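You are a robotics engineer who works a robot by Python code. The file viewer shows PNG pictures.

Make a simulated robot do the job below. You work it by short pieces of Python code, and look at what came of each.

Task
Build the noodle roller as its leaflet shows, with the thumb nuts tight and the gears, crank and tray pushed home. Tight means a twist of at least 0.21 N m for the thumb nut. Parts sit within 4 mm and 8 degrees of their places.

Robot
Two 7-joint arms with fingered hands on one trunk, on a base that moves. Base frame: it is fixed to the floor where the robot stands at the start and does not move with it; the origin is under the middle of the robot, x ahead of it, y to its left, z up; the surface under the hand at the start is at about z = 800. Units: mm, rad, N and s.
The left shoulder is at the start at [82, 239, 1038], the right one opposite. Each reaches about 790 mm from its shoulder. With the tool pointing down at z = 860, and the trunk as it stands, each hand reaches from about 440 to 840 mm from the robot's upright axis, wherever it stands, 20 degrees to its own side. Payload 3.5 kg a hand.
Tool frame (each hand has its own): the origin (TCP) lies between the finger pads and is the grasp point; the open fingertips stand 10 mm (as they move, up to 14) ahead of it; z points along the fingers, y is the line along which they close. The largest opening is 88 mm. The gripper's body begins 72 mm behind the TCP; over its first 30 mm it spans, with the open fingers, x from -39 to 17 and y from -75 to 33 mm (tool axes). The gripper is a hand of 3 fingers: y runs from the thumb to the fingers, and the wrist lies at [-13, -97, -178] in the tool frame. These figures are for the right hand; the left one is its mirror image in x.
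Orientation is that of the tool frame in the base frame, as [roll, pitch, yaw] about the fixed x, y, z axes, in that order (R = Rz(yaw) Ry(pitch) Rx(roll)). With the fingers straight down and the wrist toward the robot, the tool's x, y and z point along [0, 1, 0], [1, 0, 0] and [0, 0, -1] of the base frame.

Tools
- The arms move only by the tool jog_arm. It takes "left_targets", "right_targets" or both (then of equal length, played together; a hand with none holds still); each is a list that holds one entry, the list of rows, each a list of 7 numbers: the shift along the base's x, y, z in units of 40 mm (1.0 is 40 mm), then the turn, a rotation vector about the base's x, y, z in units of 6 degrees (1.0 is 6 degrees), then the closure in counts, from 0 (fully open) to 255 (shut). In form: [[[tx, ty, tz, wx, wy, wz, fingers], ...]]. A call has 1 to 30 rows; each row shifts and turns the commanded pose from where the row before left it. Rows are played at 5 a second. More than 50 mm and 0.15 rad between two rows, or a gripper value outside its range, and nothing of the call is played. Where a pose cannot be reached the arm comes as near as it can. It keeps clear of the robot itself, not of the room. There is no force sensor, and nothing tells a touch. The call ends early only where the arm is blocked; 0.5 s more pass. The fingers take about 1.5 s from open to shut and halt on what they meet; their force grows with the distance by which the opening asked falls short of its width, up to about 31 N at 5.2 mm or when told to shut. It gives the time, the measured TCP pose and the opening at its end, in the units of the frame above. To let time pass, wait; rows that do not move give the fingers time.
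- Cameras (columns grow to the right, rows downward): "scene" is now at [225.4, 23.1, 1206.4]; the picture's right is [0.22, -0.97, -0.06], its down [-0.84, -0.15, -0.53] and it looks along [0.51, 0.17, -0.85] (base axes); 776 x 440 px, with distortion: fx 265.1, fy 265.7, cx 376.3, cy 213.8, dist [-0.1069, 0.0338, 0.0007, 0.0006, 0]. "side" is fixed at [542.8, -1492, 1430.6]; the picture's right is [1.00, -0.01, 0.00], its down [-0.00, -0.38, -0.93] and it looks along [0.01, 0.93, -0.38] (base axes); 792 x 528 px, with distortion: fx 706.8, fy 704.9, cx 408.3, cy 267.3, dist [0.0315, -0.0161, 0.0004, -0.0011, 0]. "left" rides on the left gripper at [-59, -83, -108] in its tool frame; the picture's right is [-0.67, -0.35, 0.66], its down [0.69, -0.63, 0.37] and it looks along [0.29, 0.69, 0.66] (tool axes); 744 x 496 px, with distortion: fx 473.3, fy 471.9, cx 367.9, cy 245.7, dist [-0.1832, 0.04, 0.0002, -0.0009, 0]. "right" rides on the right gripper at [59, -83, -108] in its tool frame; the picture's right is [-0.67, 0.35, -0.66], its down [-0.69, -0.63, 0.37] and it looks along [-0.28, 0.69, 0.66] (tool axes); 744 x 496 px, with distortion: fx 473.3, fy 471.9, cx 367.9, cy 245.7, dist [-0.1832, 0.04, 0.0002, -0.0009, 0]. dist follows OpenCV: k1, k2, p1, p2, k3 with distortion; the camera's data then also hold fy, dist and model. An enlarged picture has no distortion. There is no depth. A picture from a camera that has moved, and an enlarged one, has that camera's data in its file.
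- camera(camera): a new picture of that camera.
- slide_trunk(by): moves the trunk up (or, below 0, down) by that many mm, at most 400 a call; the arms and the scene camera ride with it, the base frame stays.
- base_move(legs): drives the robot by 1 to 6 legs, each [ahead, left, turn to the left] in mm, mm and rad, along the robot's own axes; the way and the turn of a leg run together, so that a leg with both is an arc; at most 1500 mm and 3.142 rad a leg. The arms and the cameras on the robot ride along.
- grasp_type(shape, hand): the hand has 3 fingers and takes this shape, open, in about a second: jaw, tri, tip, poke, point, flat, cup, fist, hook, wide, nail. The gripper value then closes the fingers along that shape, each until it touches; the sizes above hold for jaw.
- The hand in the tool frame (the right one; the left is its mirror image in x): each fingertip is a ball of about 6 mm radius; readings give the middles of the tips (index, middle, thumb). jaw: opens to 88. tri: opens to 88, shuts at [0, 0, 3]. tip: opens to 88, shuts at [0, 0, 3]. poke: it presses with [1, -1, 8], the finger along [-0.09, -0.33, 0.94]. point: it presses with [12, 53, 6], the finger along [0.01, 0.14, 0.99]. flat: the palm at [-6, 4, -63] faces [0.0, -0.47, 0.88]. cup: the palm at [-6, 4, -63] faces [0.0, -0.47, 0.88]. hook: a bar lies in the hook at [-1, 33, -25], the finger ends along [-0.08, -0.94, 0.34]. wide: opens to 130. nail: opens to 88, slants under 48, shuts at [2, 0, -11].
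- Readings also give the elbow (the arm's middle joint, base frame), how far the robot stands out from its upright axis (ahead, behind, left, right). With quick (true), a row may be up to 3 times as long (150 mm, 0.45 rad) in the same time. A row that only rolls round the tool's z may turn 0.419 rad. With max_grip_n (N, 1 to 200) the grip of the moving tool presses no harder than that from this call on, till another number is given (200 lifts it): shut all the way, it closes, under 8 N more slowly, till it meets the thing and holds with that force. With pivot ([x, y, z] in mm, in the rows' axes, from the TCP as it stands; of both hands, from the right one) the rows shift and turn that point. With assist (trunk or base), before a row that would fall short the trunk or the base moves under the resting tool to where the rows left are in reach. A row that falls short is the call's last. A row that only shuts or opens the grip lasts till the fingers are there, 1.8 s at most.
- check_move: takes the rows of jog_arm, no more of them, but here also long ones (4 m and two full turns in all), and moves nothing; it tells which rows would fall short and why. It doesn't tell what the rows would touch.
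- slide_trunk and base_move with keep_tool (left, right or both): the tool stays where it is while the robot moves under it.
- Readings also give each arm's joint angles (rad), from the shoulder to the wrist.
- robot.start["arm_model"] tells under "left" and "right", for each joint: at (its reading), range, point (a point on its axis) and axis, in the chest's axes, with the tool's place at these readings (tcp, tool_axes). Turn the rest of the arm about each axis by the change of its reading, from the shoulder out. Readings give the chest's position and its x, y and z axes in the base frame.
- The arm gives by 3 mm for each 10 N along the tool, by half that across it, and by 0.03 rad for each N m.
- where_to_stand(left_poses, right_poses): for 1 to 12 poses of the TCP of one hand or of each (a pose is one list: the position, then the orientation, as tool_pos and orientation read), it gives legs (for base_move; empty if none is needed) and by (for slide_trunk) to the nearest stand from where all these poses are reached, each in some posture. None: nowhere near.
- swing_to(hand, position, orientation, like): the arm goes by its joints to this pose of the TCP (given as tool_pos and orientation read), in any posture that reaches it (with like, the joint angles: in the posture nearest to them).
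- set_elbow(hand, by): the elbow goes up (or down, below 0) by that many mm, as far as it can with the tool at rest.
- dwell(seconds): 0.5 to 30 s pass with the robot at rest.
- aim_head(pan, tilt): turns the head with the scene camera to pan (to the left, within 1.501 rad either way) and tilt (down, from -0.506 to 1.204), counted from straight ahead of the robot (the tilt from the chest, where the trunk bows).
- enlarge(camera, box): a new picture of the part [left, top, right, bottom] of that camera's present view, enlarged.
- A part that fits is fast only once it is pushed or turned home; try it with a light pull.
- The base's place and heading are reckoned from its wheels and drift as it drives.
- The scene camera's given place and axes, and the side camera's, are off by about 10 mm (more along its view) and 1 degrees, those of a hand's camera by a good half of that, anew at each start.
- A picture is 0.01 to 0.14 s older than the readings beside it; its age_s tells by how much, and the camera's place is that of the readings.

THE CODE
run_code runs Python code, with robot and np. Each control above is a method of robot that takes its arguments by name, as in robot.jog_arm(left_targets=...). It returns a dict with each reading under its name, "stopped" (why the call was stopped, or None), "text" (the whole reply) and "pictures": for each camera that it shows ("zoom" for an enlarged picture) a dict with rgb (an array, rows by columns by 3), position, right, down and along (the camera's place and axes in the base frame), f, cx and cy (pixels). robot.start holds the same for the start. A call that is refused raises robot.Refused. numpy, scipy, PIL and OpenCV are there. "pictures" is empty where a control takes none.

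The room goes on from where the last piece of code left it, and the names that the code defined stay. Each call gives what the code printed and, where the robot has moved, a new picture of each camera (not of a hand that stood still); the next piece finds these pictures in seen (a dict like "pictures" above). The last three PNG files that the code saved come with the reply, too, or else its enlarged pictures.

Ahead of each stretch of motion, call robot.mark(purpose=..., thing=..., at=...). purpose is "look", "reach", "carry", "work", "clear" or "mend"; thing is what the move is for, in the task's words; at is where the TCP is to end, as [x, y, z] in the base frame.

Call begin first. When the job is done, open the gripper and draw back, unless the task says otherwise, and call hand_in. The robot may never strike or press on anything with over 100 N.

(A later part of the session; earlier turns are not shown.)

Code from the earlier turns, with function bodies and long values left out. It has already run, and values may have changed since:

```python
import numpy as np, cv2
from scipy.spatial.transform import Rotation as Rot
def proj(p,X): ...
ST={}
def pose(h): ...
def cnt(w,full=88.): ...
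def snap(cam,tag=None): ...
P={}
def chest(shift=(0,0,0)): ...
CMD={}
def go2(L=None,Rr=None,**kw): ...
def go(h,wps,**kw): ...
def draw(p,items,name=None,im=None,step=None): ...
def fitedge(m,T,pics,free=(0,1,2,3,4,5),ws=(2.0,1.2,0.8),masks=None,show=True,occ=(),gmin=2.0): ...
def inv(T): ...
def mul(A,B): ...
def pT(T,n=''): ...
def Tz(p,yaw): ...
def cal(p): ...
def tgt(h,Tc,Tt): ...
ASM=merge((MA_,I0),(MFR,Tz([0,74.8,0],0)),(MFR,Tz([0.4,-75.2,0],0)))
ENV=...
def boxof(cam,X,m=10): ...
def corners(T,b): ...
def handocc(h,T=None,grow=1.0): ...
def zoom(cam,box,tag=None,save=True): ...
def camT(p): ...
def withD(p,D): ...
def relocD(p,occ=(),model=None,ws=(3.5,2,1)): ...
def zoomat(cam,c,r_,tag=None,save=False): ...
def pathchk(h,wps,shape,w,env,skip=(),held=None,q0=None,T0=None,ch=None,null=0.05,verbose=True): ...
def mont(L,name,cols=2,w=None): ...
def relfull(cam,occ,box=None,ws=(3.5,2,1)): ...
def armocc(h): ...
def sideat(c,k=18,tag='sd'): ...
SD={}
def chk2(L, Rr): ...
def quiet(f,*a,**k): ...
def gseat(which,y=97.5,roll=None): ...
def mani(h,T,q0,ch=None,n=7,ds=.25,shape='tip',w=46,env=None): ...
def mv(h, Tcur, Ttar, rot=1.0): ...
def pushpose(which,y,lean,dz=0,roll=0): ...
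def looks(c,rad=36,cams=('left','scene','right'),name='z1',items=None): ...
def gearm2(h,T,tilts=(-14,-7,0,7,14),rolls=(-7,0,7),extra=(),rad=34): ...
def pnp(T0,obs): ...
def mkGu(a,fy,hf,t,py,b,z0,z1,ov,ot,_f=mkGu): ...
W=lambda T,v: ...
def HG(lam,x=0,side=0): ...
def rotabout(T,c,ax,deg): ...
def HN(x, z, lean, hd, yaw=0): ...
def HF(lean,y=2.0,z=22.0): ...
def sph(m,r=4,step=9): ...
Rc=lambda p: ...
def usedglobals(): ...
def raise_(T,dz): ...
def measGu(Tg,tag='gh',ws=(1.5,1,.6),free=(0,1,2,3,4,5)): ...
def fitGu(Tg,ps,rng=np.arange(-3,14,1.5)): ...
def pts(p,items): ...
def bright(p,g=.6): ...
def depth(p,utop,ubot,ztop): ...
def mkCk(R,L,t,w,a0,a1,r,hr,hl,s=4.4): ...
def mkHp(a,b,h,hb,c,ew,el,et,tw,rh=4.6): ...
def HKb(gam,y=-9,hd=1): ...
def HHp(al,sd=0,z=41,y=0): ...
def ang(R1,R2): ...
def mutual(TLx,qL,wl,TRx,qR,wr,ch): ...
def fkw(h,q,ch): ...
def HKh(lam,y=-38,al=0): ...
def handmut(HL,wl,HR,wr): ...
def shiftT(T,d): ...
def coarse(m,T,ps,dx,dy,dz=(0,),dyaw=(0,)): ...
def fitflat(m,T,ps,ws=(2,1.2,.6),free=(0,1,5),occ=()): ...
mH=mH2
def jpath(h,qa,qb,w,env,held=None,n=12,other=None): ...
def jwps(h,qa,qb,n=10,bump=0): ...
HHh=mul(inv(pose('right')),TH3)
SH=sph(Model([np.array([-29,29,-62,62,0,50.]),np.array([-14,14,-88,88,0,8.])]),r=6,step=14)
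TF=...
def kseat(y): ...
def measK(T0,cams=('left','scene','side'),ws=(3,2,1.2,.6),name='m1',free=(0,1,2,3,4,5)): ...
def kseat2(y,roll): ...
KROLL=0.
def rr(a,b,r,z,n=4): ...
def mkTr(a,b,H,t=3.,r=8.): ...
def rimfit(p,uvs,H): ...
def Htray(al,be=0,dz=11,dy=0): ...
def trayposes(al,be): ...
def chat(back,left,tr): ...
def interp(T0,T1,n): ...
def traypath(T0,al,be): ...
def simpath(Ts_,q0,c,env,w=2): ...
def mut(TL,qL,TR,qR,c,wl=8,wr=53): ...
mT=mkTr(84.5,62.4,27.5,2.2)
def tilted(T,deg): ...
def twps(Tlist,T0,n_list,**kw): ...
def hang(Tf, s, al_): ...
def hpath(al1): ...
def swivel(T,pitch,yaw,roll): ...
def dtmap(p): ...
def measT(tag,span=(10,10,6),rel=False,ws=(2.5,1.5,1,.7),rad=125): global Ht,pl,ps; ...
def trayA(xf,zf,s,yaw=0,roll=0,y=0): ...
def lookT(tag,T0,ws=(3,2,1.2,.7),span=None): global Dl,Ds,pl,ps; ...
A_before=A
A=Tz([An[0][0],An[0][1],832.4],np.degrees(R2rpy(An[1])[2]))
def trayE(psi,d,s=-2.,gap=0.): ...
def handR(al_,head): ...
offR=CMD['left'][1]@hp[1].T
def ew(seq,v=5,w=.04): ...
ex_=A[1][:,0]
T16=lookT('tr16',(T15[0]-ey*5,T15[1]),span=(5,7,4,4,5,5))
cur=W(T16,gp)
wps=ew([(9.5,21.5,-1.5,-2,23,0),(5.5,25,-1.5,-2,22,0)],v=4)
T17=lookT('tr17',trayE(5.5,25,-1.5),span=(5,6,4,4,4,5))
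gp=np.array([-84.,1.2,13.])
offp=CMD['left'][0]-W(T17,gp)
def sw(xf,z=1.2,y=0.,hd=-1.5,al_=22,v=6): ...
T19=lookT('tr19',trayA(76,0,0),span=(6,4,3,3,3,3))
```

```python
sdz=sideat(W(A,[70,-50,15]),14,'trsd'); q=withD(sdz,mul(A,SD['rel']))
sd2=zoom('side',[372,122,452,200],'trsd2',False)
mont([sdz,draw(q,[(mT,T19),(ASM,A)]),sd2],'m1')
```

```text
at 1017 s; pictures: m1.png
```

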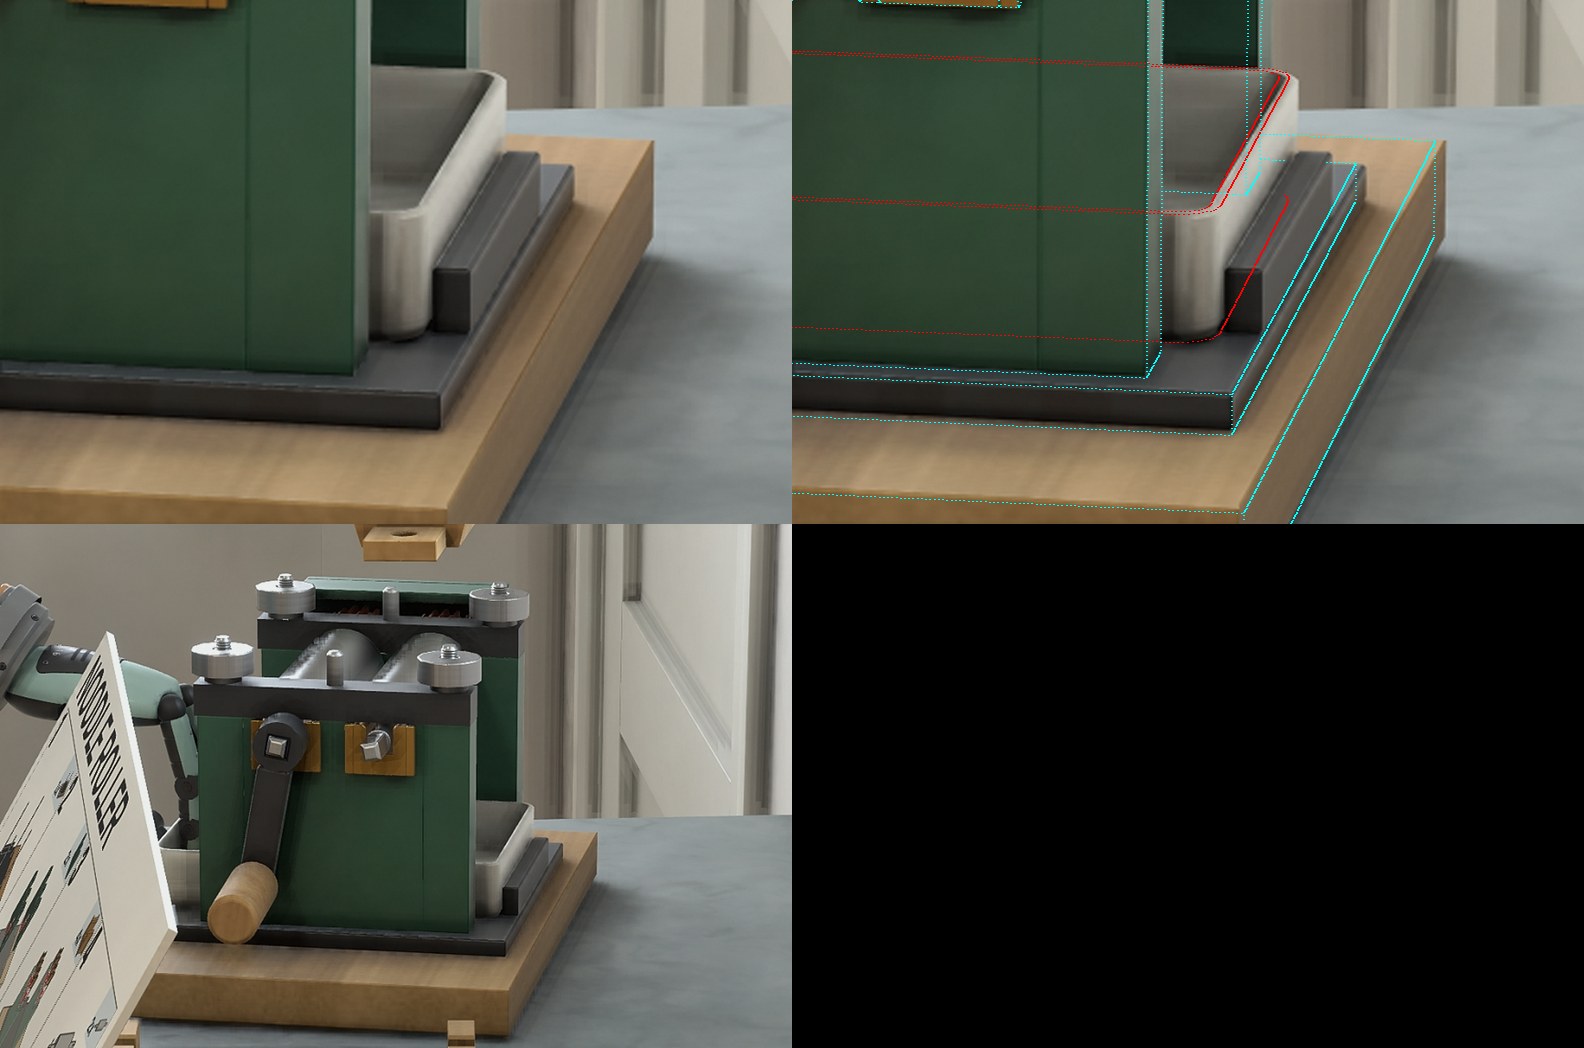

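```python
pS0=sideat(W(A,[70,-50,15]),9,'ts0')
r=go('left',[dict(d=ex_*6.5,v=2.2),dict(n=2)]); print(ST['left_fingertips'])
pS1=sideat(W(A,[70,-50,15]),9,'ts1'); pL1=snap('left','tl1')
mont([pS0,pS1],'m1')
```

```text
left p [386.4 842.3 846.2] y [ 0.927 -0.073  0.367] z [ 0.366 -0.024 -0.93 ] w 0.0 q [ 0.8   0.88 -1.55  1.62  2.51  0.81 -1.45] elb [  80. 1031. 1157.]
t 1017.9 base [-56.8, 569.6, 0.188] chest [-81.2, 565.2, 1291.2]
   left meas-cmd [-8.4 -1.9 -0.6] [-0.05  0.38 -0.14]
[[-4.5, 2.0, 2.2], [11.0, 2.5, 1.6], [0.2, -9.2, 2.7]]
at 1018 s; pictures: scene, side, m1.png
```

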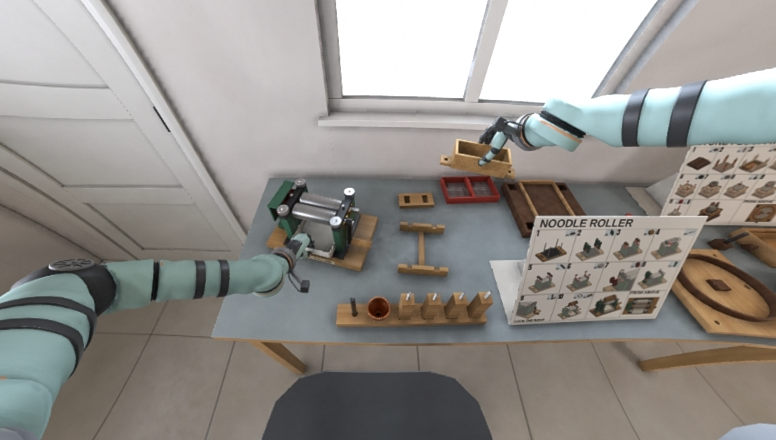

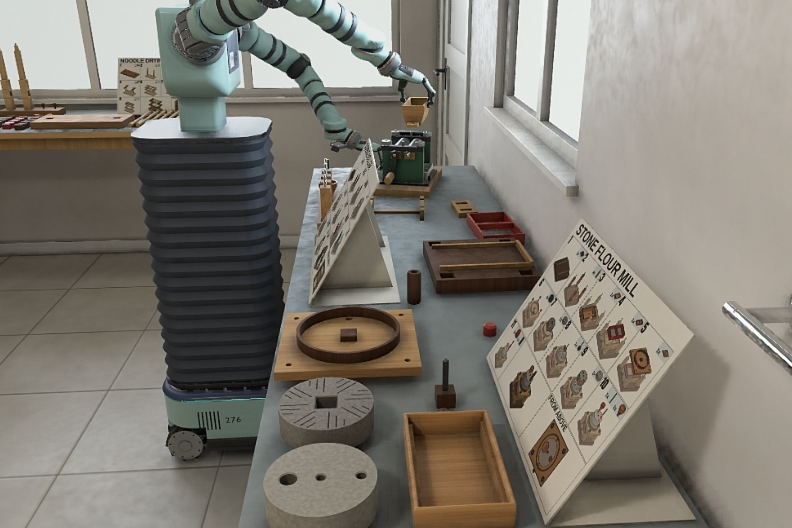

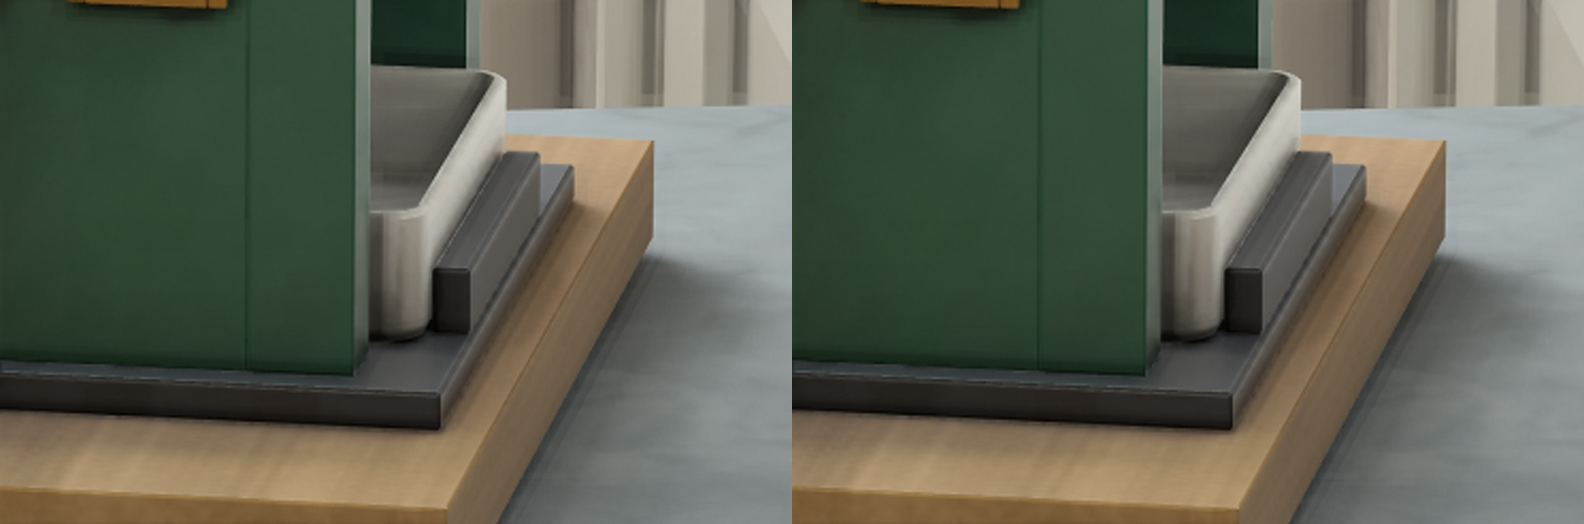

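```python
r=go('left',[dict(d=-ex_*13.5,v=3.5),dict(n=1)]); print(ST['left_fingertips'])
pS2=sideat(W(A,[70,-50,15]),9,'ts2')
mont([pS1,pS2],'m1')
```

```text
left p [381.3 844.6 847.1] y [ 0.925 -0.073  0.372] z [ 0.372 -0.022 -0.928] w 0.0 q [ 0.79  0.9  -1.55  1.66  2.48  0.84 -1.45] elb [  72. 1035. 1159.]
t 1019.4 base [-56.6, 569.7, 0.188] chest [-77.0, 564.7, 1292.8]
   left meas-cmd [-0.1 -0.6  0.3] [ 0.04  0.03 -0.08]
[[-4.7, 4.5, 3.2], [10.9, 3.8, 2.1], [0.3, -5.9, 1.5]]
at 1019 s; pictures: scene, left, side, m1.png
```

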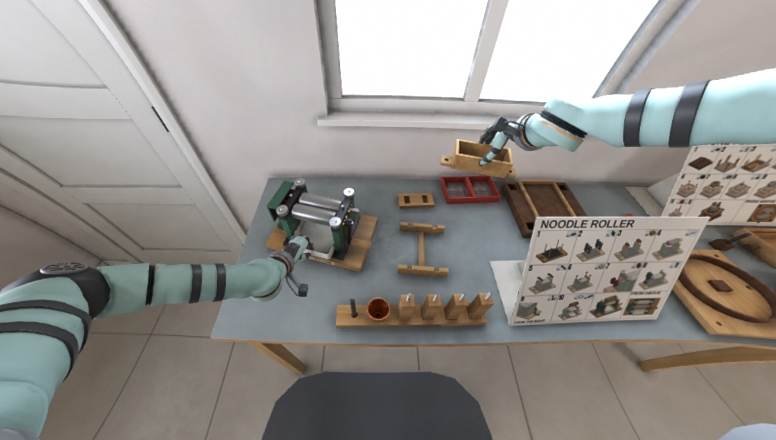

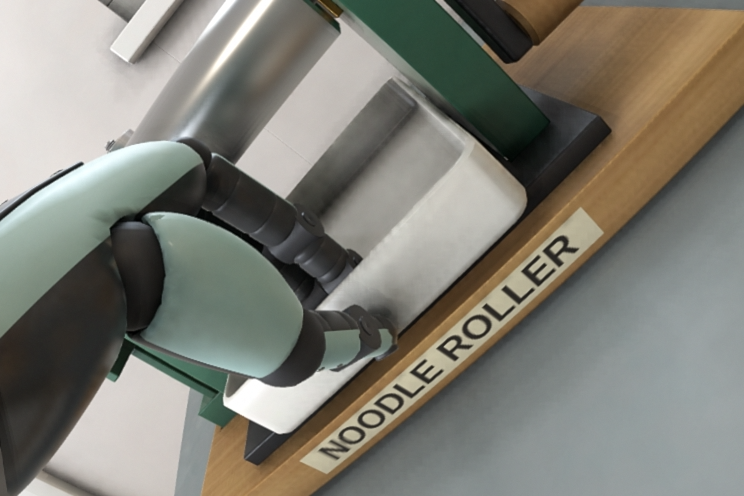

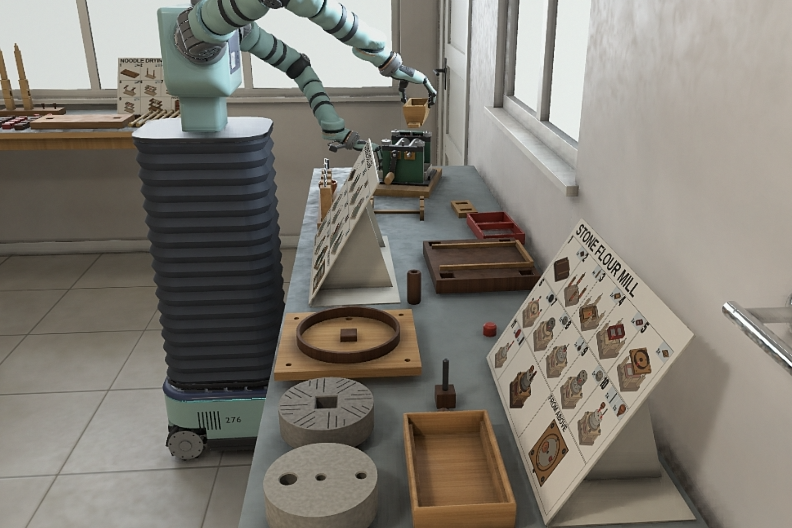

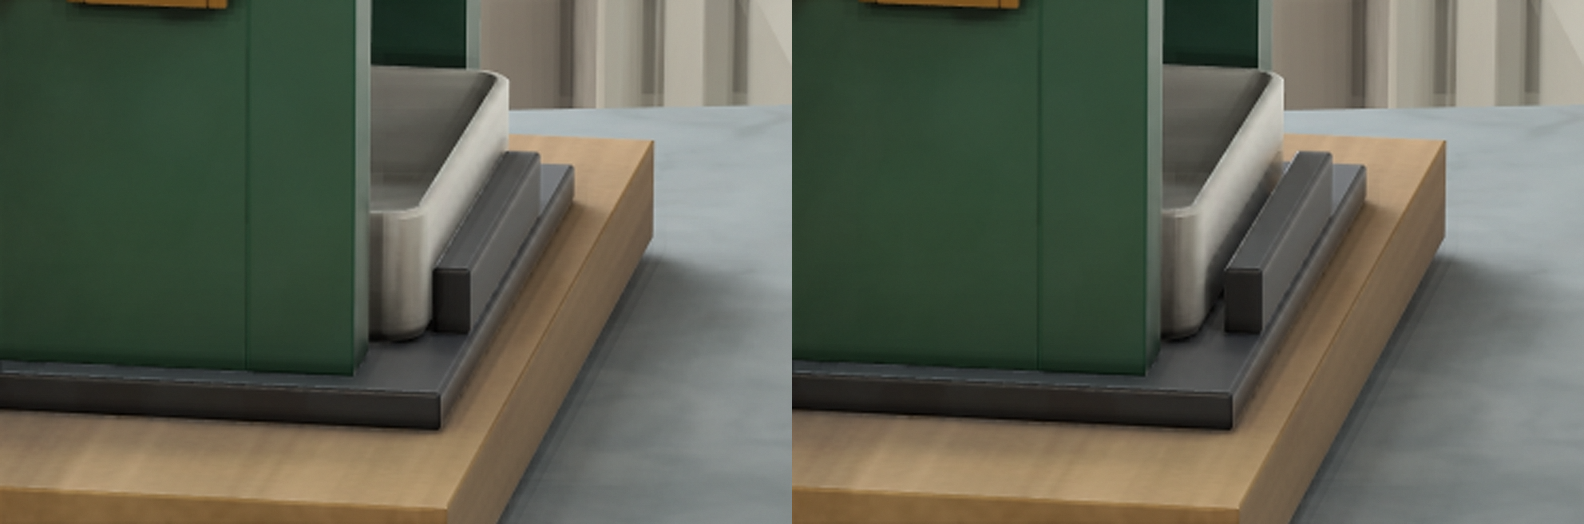

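```python
r=go('left',[dict(d=ex_*10.5,v=3),dict(n=1),dict(d=-ex_*4.5,v=4.5),dict(g=cnt(24),gnow=True,n=2)]); print(ST['left_fingertips'])
pS3=sideat(W(A,[70,-50,15]),9,'ts3'); sd3=zoom('side',[372,122,452,200],'trsd3',False)
Tt=trayA(76,0,0); ENV['tray']=(mT,Tt)
wps=[dict(d=-ex_*4+[0,0,27]),dict(d=-ex_*40+[0,0,25])]
pathchk('left',wps,'jaw',24,ENV)
mont([pS1,pS3,P['trsd2'],sd3],'m1')
```

```text
left p [387.5 842.9 846.1] y [ 0.924 -0.072  0.375] z [ 0.375 -0.023 -0.927] w 23.0 q [ 0.79  0.88 -1.55  1.63  2.48  0.83 -1.44] elb [  77. 1033. 1158.]
t 1022.1 base [-56.7, 569.6, 0.188] chest [-77.2, 564.5, 1292.8]
   left meas-cmd [ 0.1 -1.9 -0.7] [-0.03 -0.13 -0.08]
[[-4.7, 18.2, 4.1], [10.0, 17.8, 4.4], [0.5, -18.6, 2.6]]
  wp 0 [383. 845. 874.] (8.1, 'tray', 'itip')  m 0.32 e 0 [ 0.84  0.94 -1.57  1.72  2.54  0.86 -1.48] [  77. 1040. 1177.]
  wp 1 [343. 848. 899.] (20.2, 'tray', 'mtip')  m 0.34 e 0 [ 0.84  1.06 -1.59  1.93  2.5   0.97 -1.52] [  56. 1062. 1197.]
at 1022 s; pictures: scene, left, side, m1.png
```

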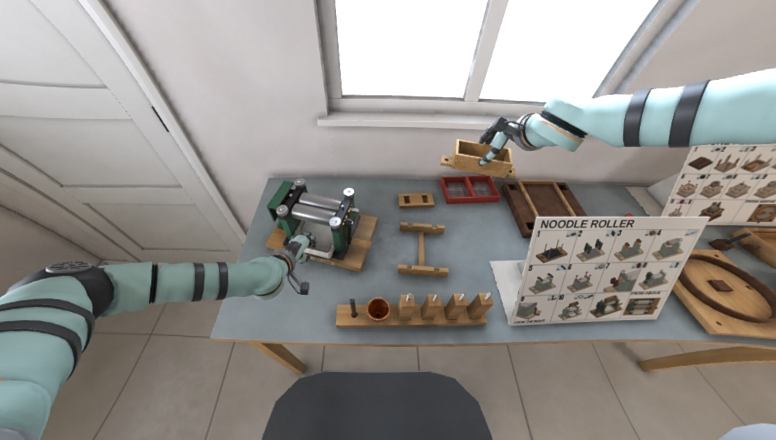

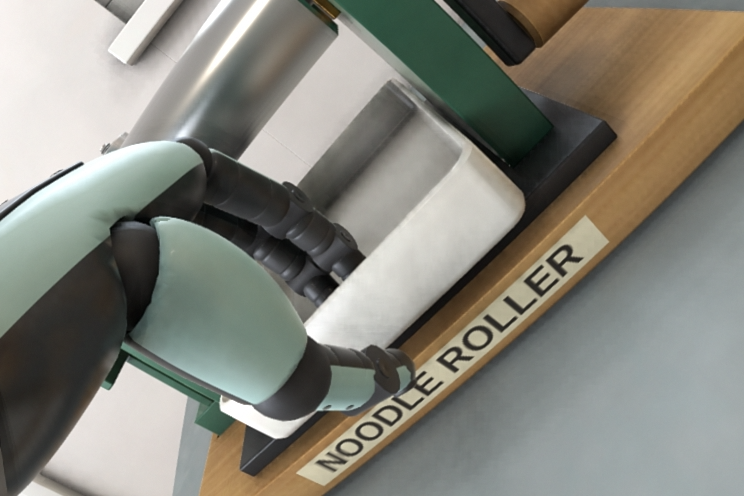

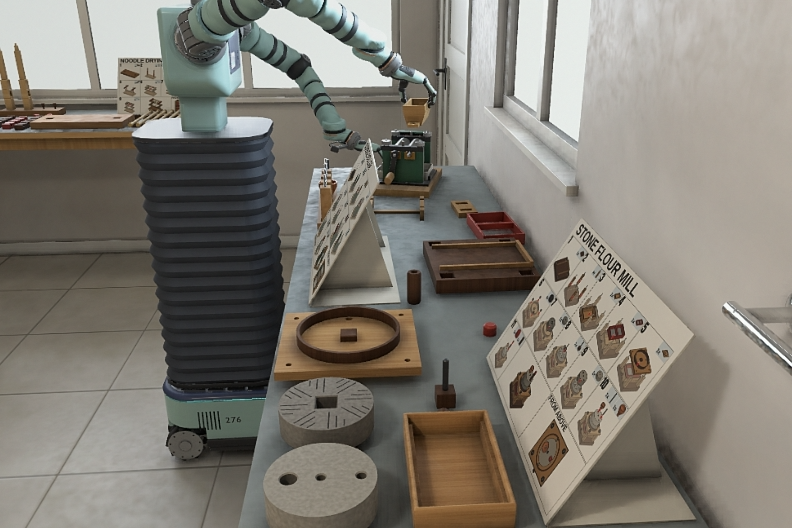

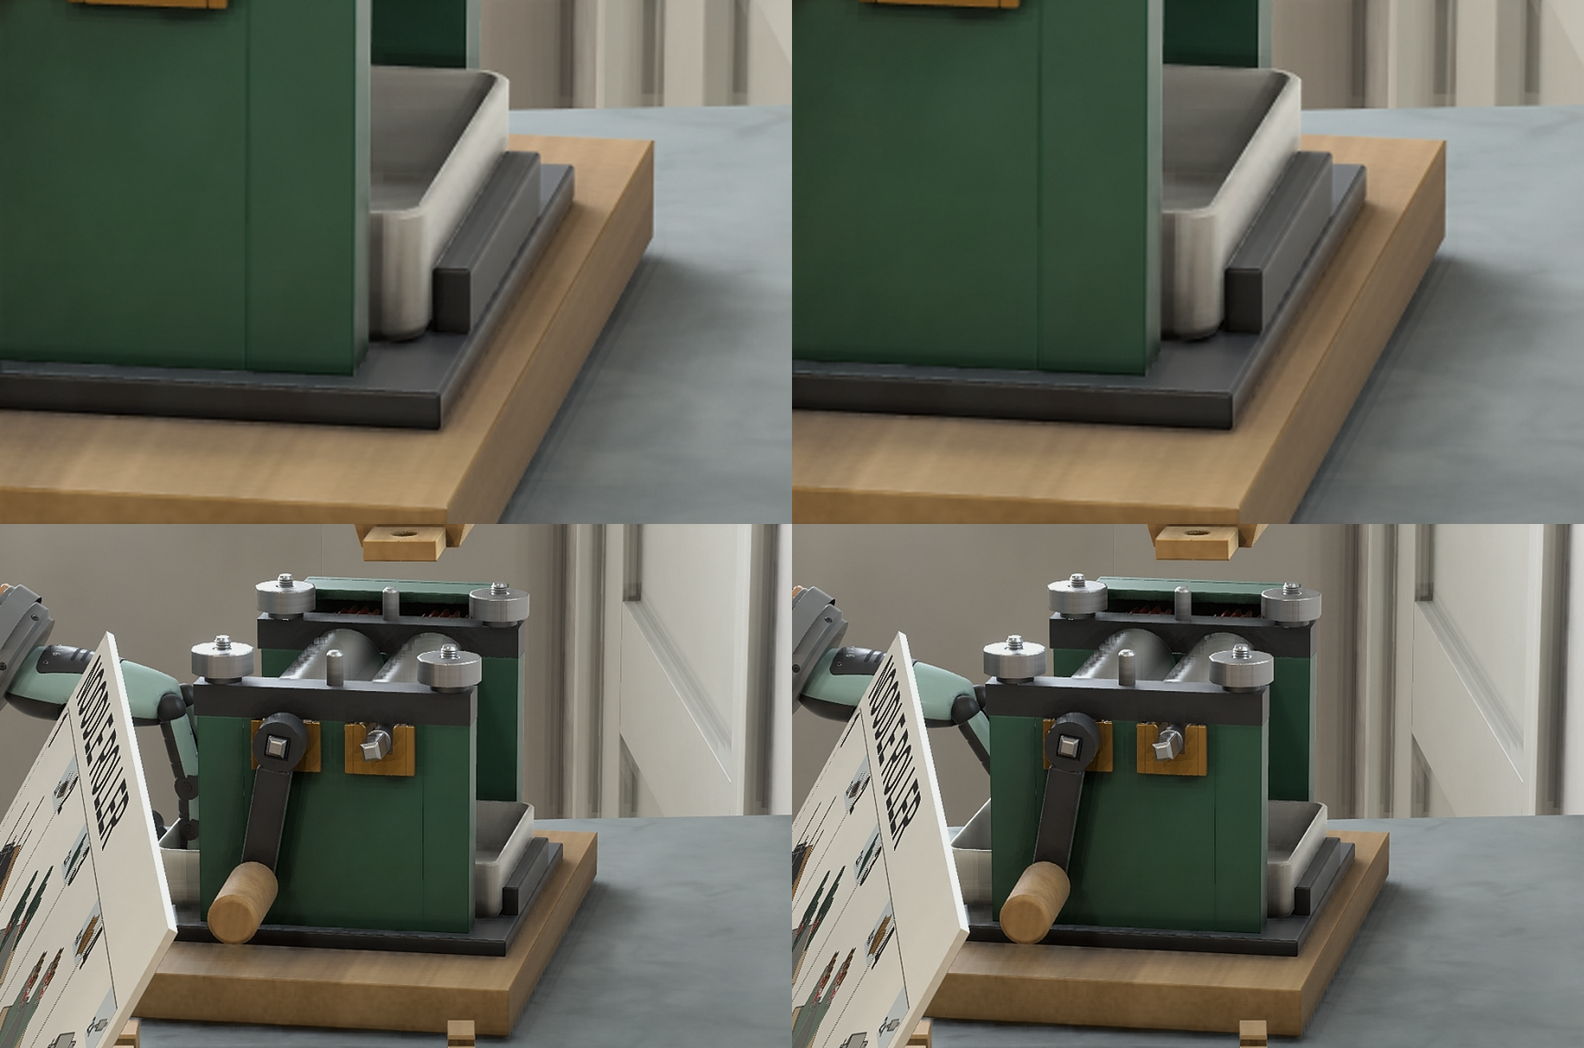

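```python
print(KROLL,np.degrees(Rot.from_matrix(A_before[1].T@TF[1]).as_rotvec()).round(1))
hoR=handocc('right'); ao=[armocc('left'),armocc('right')]
TH=mul(pose('right'),HHh); pr=cal(snap('right','h0r')); psH=zoomat('scene',TH[0]+[0,0,25],100,'h0s'); pdH=withD(sideat(TH[0]+[0,0,25],30,'h0d'),mul(A_before,SD['rel']))
TH1=fitedge(mH,TH,[pr],ws=(3,2,1.2,.7),occ=[hoR]); pT(TH); pT(TH1)
mont([draw(pr,[(mH,TH1)]),draw(psH,[(mH,TH1)]),draw(pdH,[(mH,TH1)])],'m1')
print(ST['right_fingertips'],ST['right_width']); pT(mul(inv(TH1),pose('right'))); print([W(mul(inv(TH1),pose('right')),t).round(1) for t in ST['right_fingertips']])
print(mH.boxes,mH.cyls)
```

```text
0.0 [ 20.7   0.2 178.8]
  edges: ['h0r n292 in0.87']
 [ 548.5  441.8 1083.8] rpy deg [ 0.  -0.1 -2.4]
 [ 548.7  442.8 1086.2] rpy deg [-0.  -0.7 -3.1]
[[4.5, 29.3, 3.7], [-9.9, 29.6, 3.0], [0.3, -31.9, 2.2]] 48.2
 [ 1.7  0.7 45.2] rpy deg [175.9 -21.2  90.8]
[array([31.1,  5.9, 45.3]), array([31.6, -7.8, 40.8]), array([-30. ,   2.2,  41.1])]
[array([-29.053,  29.053, -62.218,  62.218,  32.905,  49.909]), array([-18.574,  18.574, -62.218,  62.218,   0.   ,   6.581]), array([-20.669,  20.669, -62.218,  62.218,   6.581,  13.162]), array([-22.765,  22.765, -62.218,  62.218,  13.162,  19.743]), array([-24.861,  24.861, -62.218,  62.218,  19.743,  26.324]), array([-26.957,  26.957, -62.218,  62.218,  26.324,  32.905]), array([-13.97 ,  13.97 , -87.715,  87.715,   0.   ,   8.082])] []
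at 1022 s; pictures: m1.png
```

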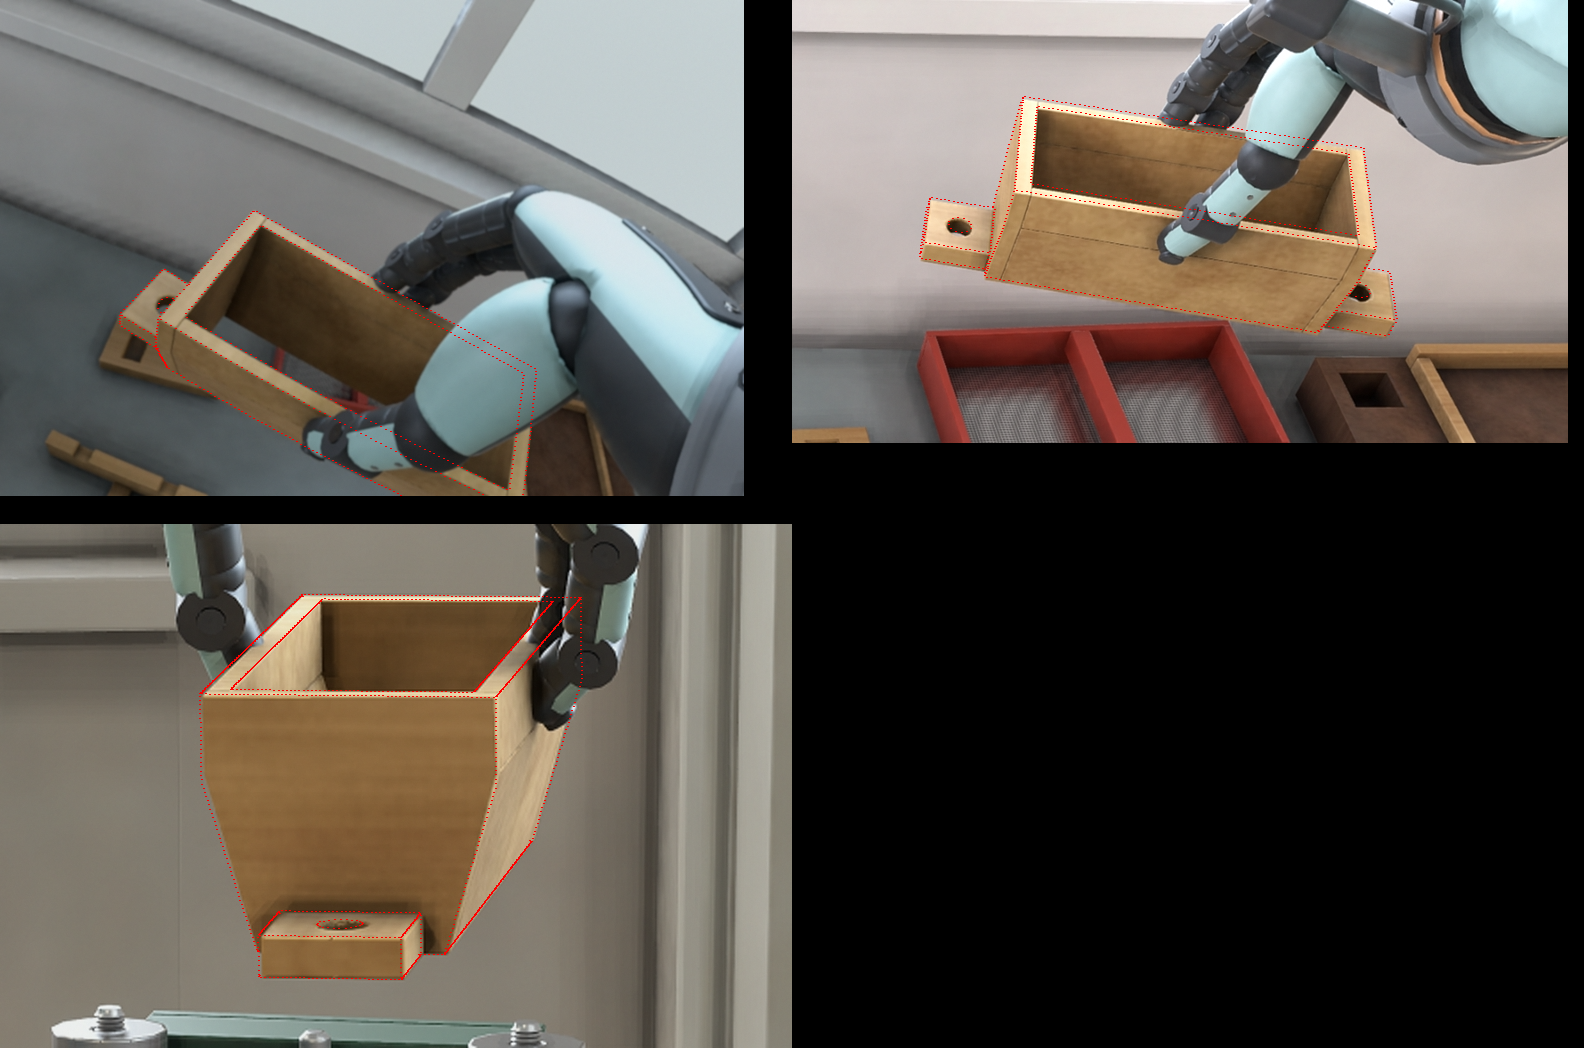

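```python
HHh=mul(inv(pose('right')),TH1)
def hseat(z,x=0,y=0): return mul(A,Tz([x,y,115.2+z],0))
def hw(T,**kw): Tc=tgt('right',TH1,T); return dict(p=Tc[0],R=Tc[1],**kw)
Rw=[hw(hseat(75,8,-95),v=30,w=.05),hw(hseat(42,0,-14),v=22),hw(hseat(24),v=9)]
qr,_=pathchk('right',Rw+[hw(hseat(0))],'jaw',50,ENV,held=(SH,mul(inv(CMD['right']),TH1)))
RL=CMD['left'][1]
for tag,p_,R_ in [('a',W(A,[-185,60,110]),handR(24,-8)),('b',W(A,[-170,120,120]),handR(28,-22)),('c',W(A,[-175,150,130]),handR(30,-30))]:
    Lw=[dict(d=-ex_*4+[0,0,27],v=7),dict(d=-ex_*36+[0,0,24],v=14),dict(p=p_,R=R_,v=22,w=.07)]
    print(tag); ql,TLe=pathchk('left',Lw,'jaw',24,ENV)
    print(mut(TLe,ql,(Rw[-1]['p'],Rw[-1]['R']),qr,chest(),24,50))
    camp=mul(TLe,mul(inv(pose('left')),camT(cal(snap('left'))))); pc=dict(cal(snap('left'))); pc['position']=camp[0]; pc['right'],pc['down'],pc['along']=camp[1].T
    ho_=handocc('left'); om,(ot,oR)=ho_; Th_=mul(TLe,mul(inv(pose('left')),(ot,oR))); X=np.array([W(A,[0,74.8,130]),W(A,[0,-74.8,130])])
    print('pins px',proj(pc,X).round(),om.vis((X-Th_[0])@Th_[1],(camp[0]-Th_[0])@Th_[1]))
```

```text
wp 0 [ 483.  741. 1067.] (94.4, 'asm', 'mtip') (58.0, 'asm', 'part') m 0.30 e 0 [ 1.77  0.36 -1.85  1.4  -2.49  1.05 -1.22] [ 312.  425. 1354.]
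  wp 1 [ 480.  822. 1034.] (72.6, 'asm', 'mtip') (25.0, 'asm', 'part') m 0.39 e 0 [ 1.71  0.02 -1.87  0.94 -2.32  0.98 -1.34] [ 277.  509. 1306.]
  wp 2 [ 481.  836. 1016.] (61.4, 'asm', 'mtip') (7.2, 'asm', 'part') m 0.33 e 0 [ 1.66 -0.07 -1.88  0.78 -2.29  0.94 -1.39] [ 263.  526. 1283.]
  wp 3 [481. 836. 992.] (37.5, 'asm', 'ttip') (-3.2, 'asm', 'part') m 0.29 e 0 [ 1.61 -0.12 -1.9   0.69 -2.3   0.9  -1.39] [ 255.  531. 1263.]
a
  wp 0 [383. 845. 874.] (8.1, 'tray', 'itip')  m 0.32 e 0 [ 0.84  0.94 -1.57  1.72  2.54  0.86 -1.48] [  77. 1040. 1177.]
  wp 1 [347. 848. 898.] (19.8, 'tray', 'mtip')  m 0.33 e 0 [ 0.84  1.05 -1.59  1.92  2.5   0.96 -1.52] [  59. 1060. 1197.]
  wp 2 [299. 909. 942.] (50.9, 'tray', 'mtip')  m 0.38 e 0 [ 0.78  1.39 -1.57  2.07  2.3   0.66 -1.25] [ -11. 1100. 1258.]
(121, 'middle', 'hopper')
pins px [[287. 189.]
 [432.  18.]] [ True  True]
b
  wp 0 [383. 845. 874.] (8.1, 'tray', 'itip')  m 0.32 e 0 [ 0.84  0.94 -1.57  1.72  2.54  0.86 -1.48] [  77. 1040. 1177.]
  wp 1 [347. 848. 898.] (19.8, 'tray', 'mtip')  m 0.33 e 0 [ 0.84  1.05 -1.59  1.92  2.5   0.96 -1.52] [  59. 1060. 1197.]
  wp 2 [318. 968. 952.] (45.9, 'asm', 'middle')  m 0.38 e 0 [ 0.65  1.43 -1.36  1.76  1.    0.34  0.11] [ -33. 1104. 1259.]
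(124, 'middle', 'hopper')
pins px [[329. 192.]
 [459.  35.]] [ True  True]
c
  wp 0 [383. 845. 874.] (8.1, 'tray', 'itip')  m 0.32 e 0 [ 0.84  0.94 -1.57  1.72  2.54  0.86 -1.48] [  77. 1040. 1177.]
  wp 1 [347. 848. 898.] (19.8, 'tray', 'mtip')  m 0.33 e 0 [ 0.84  1.05 -1.59  1.92  2.5   0.96 -1.52] [  59. 1060. 1197.]
  wp 2 [315. 998. 962.] (44.7, 'asm', 'middle')  m 0.38 e 0 [ 0.86  1.45 -1.63  1.59  0.55  0.66  0.41] [ -14. 1103. 1281.]
(144, 'middle', 'hopper')
pins px [[348. 202.]
 [460.  62.]] [ True  True]
at 1022 s; pictures: none, as the robot has not moved
```

```python
Lw=[dict(d=-ex_*4+[0,0,27],v=7),dict(d=-ex_*36+[0,0,24],v=14),dict(p=W(A,[-190,60,115]),R=handR(29,-12),v=18,w=.07)]
print(quiet(chk2,L=Lw,Rr=Rw+[hw(hseat(0))])['text'][:300])
robot.mark(purpose='carry',thing='hopper',at=[float(x) for x in hw(hseat(0))['p']])
r=go2(L=Lw,Rr=Rw)
def measH(tag,T0,cams=('right','scene','side','left'),ws=(3,2,1.2,.6),free=(0,1,2,3,4,5),each=False):
    hoR=handocc('right'); hoL=handocc('left'); ao=[armocc('left'),armocc('right')]; pics=[]; c=W(T0,[0,0,12]); oc=[hoR,hoL,(mH,T0),(mT,Tt)]
    for cam in cams:
        if cam=='scene': D=relfull('scene',ao+oc,boxof('scene',corners(A,(-95,95,-150,150,-30,135)))); pics.append(withD(zoomat(cam,c,88,tag+cam),D))
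        elif cam=='side':
            p=cal(zoom('side',[376,112,448,160],tag+cam,False)); p=withD(p,mul(A,SD['rel'])); pics.append(withD(p,relocD(p,oc,ws=(3,2,1))))
        else: p=snap(cam,tag+cam); pics.append(withD(p,relocD(p,oc,ws=(6,3.5,2,1))))
    occ=[hoR,hoL,(ASM,A)]+ao
    T=fitedge(mH,T0,pics,free=(0,1,2),ws=ws[:2],occ=occ,show=False); T=fitedge(mH,T,pics,ws=ws[1:],free=free,occ=occ)
    rel=mul(inv(hseat(0)),T); print('  hopper rel. seat',rel[0].round(2),'rot',np.degrees(Rot.from_matrix(rel[1]).as_rotvec()).round(2),'holes',W(rel,[0,74.8,0]).round(1),W(rel,[0,-74.8,0]).round(1))
    mont([draw(q,[(mH,T),(ASM,A)]) for q in pics],'m1'); return T,pics
TH2,pics=measH('h2',mul(pose('right'),HHh),ws=(5,3,1.5,.7))
```

```text
every row is in reach
left fingertips at the last pose, as now bent (base frame): [[309.0, 899.0, 954.0], [313.0, 912.0, 953.0], [279.0, 912.0, 935.0]]
right fingertips at the last pose, as now bent (base frame): [[511.0, 841.0, 993.0], [511.0, 827.0, 989.0], [450.0, 841.0, 988.0]]
left p [294.5 907.3 946.7] y [ 0.841 -0.24   0.485] z [ 0.467 -0.13  -0.874] w 23.0 q [ 0.62  1.4  -1.43  2.06  2.06  0.61 -1.11] elb [ -38. 1103. 1249.]
right p [ 482.5  838.6 1017.8] y [ 0.995 -0.074  0.071] z [ 0.093  0.353 -0.931] w 46.9 q [ 1.64 -0.04 -1.81  0.81 -2.38  0.98 -1.4 ] elb [ 265.  520. 1281.]
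t 1026.9 base [-56.7, 569.7, 0.188] chest [-79.0, 567.6, 1293.3]
   left meas-cmd [ 0.5 -1.9 -0.7] [ 0.16 -0.07  0.07]
   right meas-cmd [1.2 2.2 1.9] [-0.22 -0.2   0.21]
  edges: ['h2right n239 in0.40', 'h2scene n235 in0.55', 'h2side n634 in0.65', 'h2left n121 in0.83']
  hopper rel. seat [ 2.98  1.67 23.1 ] rot [ 0.42 -0.4   0.28] holes [ 2.6 76.5 23.6] [  3.3 -73.1  22.6]
at 1027 s; pictures: scene, right, left, side, m1.png
```

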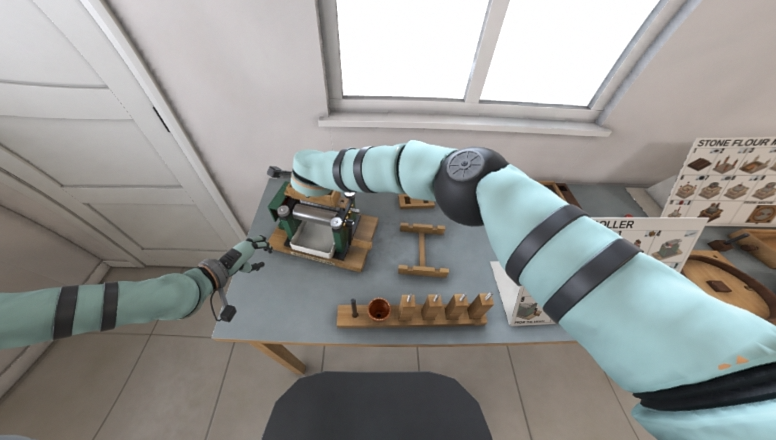

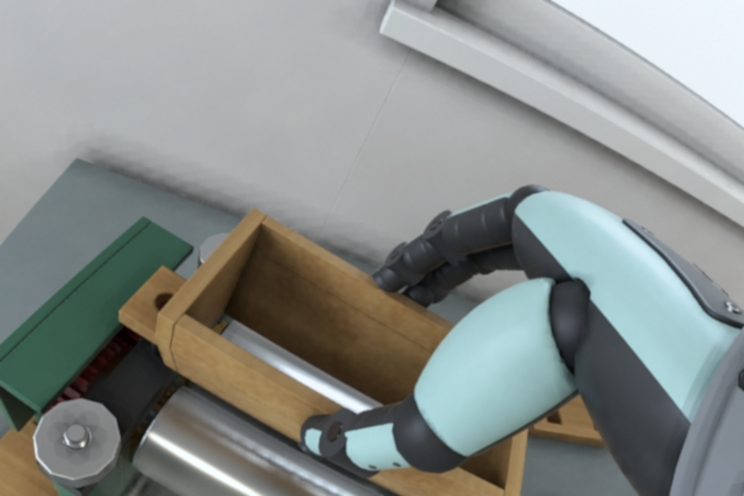

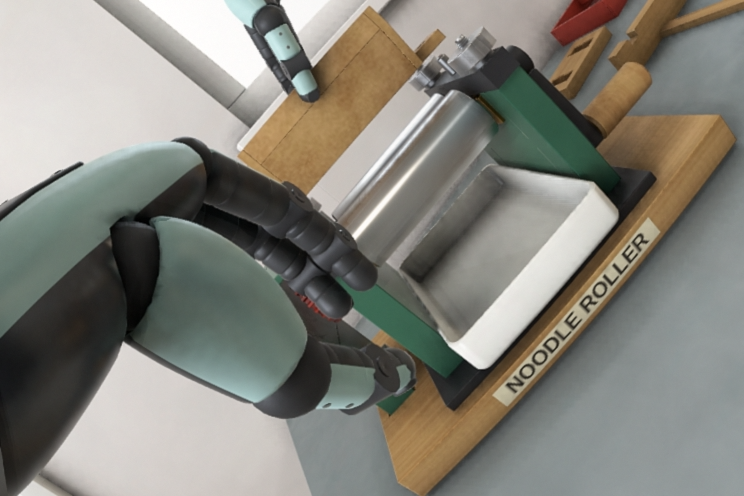

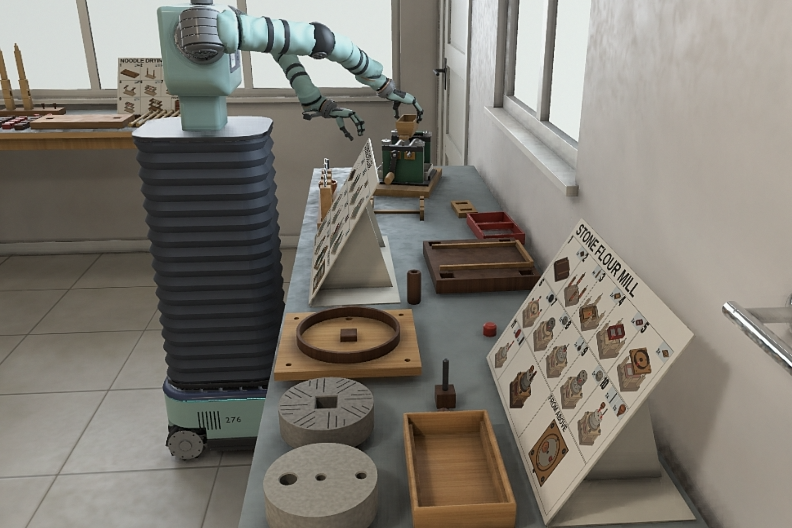

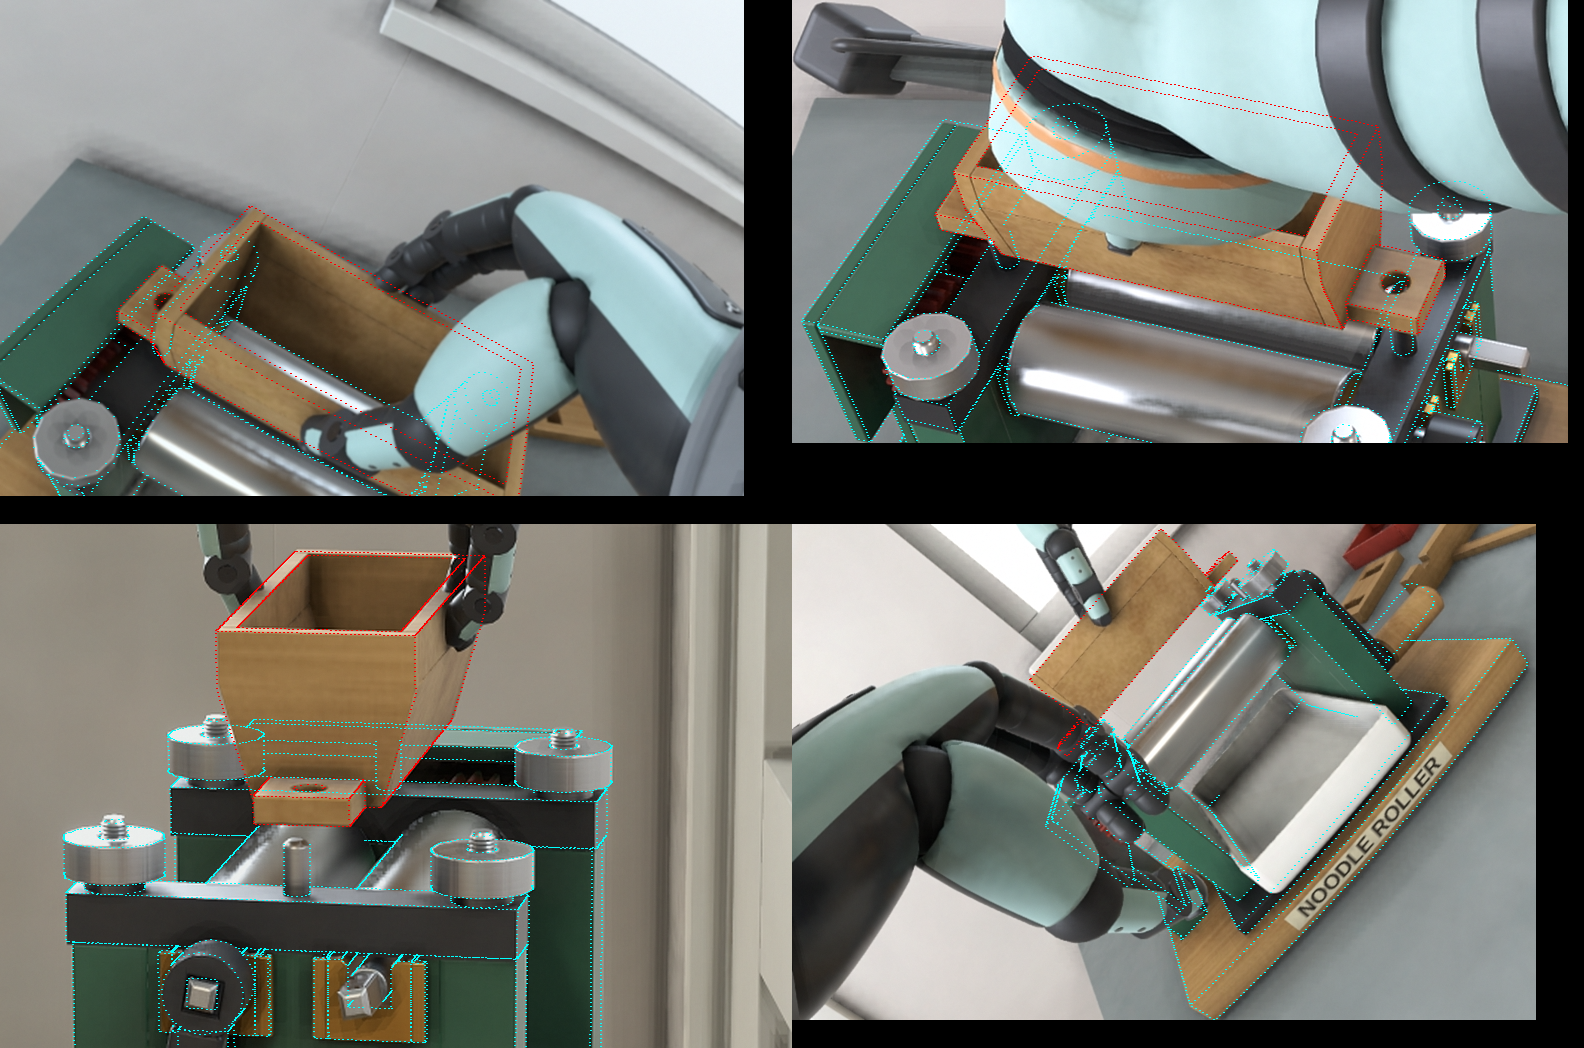

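```python
pins=[(np.round(c,2),r_,a0,a1) for ax,c,r_,a0,a1 in ASM.cyls if ax==2 and abs(c[0])<5]; print(pins)
pL=[p_[0] for p_ in pins if p_[0][1]>0][0]; pR=[p_[0] for p_ in pins if p_[0][1]<0][0]; mid=(pL+pR)/2; yaw=np.degrees(-(pL[0]-pR[0])/(pL[1]-pR[1])); print(mid,yaw)
def hseat(z,x=0,y=0): return mul(A,Tz([mid[0]+x,mid[1]+y,115.2+z],yaw))
Tc=tgt('right',TH2,hseat(17.5))
r=go('right',[dict(p=Tc[0],R=Tc[1],v=3.5)])
HHh=mul(inv(pose('right')),hseat(17.5))
TH3,pics=measH('h3',hseat(17.5),ws=(4,2.5,1.5,.7))
```

```text
[(array([ -0.2, -74.8, 101. ]), 3.7, np.float64(115.29999999999987), np.float64(130.29999999999984)), (array([ -0.2,  74.8, 101. ]), 3.7, np.float64(115.29999999999974), np.float64(130.2999999999997))]
[ -0.2   0.  101. ] -0.0
right p [ 478.2  837.3 1012.2] y [ 0.995 -0.083  0.061] z [ 0.087  0.352 -0.932] w 46.4 q [ 1.62 -0.04 -1.78  0.83 -2.42  1.02 -1.41] elb [ 270.  520. 1276.]
t 1027.7 base [-56.7, 569.7, 0.188] chest [-78.1, 567.6, 1291.6]
   right meas-cmd [-0.2  2.   1.8] [ 0.15 -0.03 -0.03]
  edges: ['h3right n266 in0.66', 'h3scene n231 in0.36', 'h3side n636 in0.70', 'h3left n124 in0.82']
  hopper rel. seat [ 0.46 -0.35 18.03] rot [ 0.51 -0.18  0.72] holes [-0.5 74.4 18.7] [  1.4 -75.1  17.4]
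at 1028 s; pictures: scene, right, side, m1.png
```

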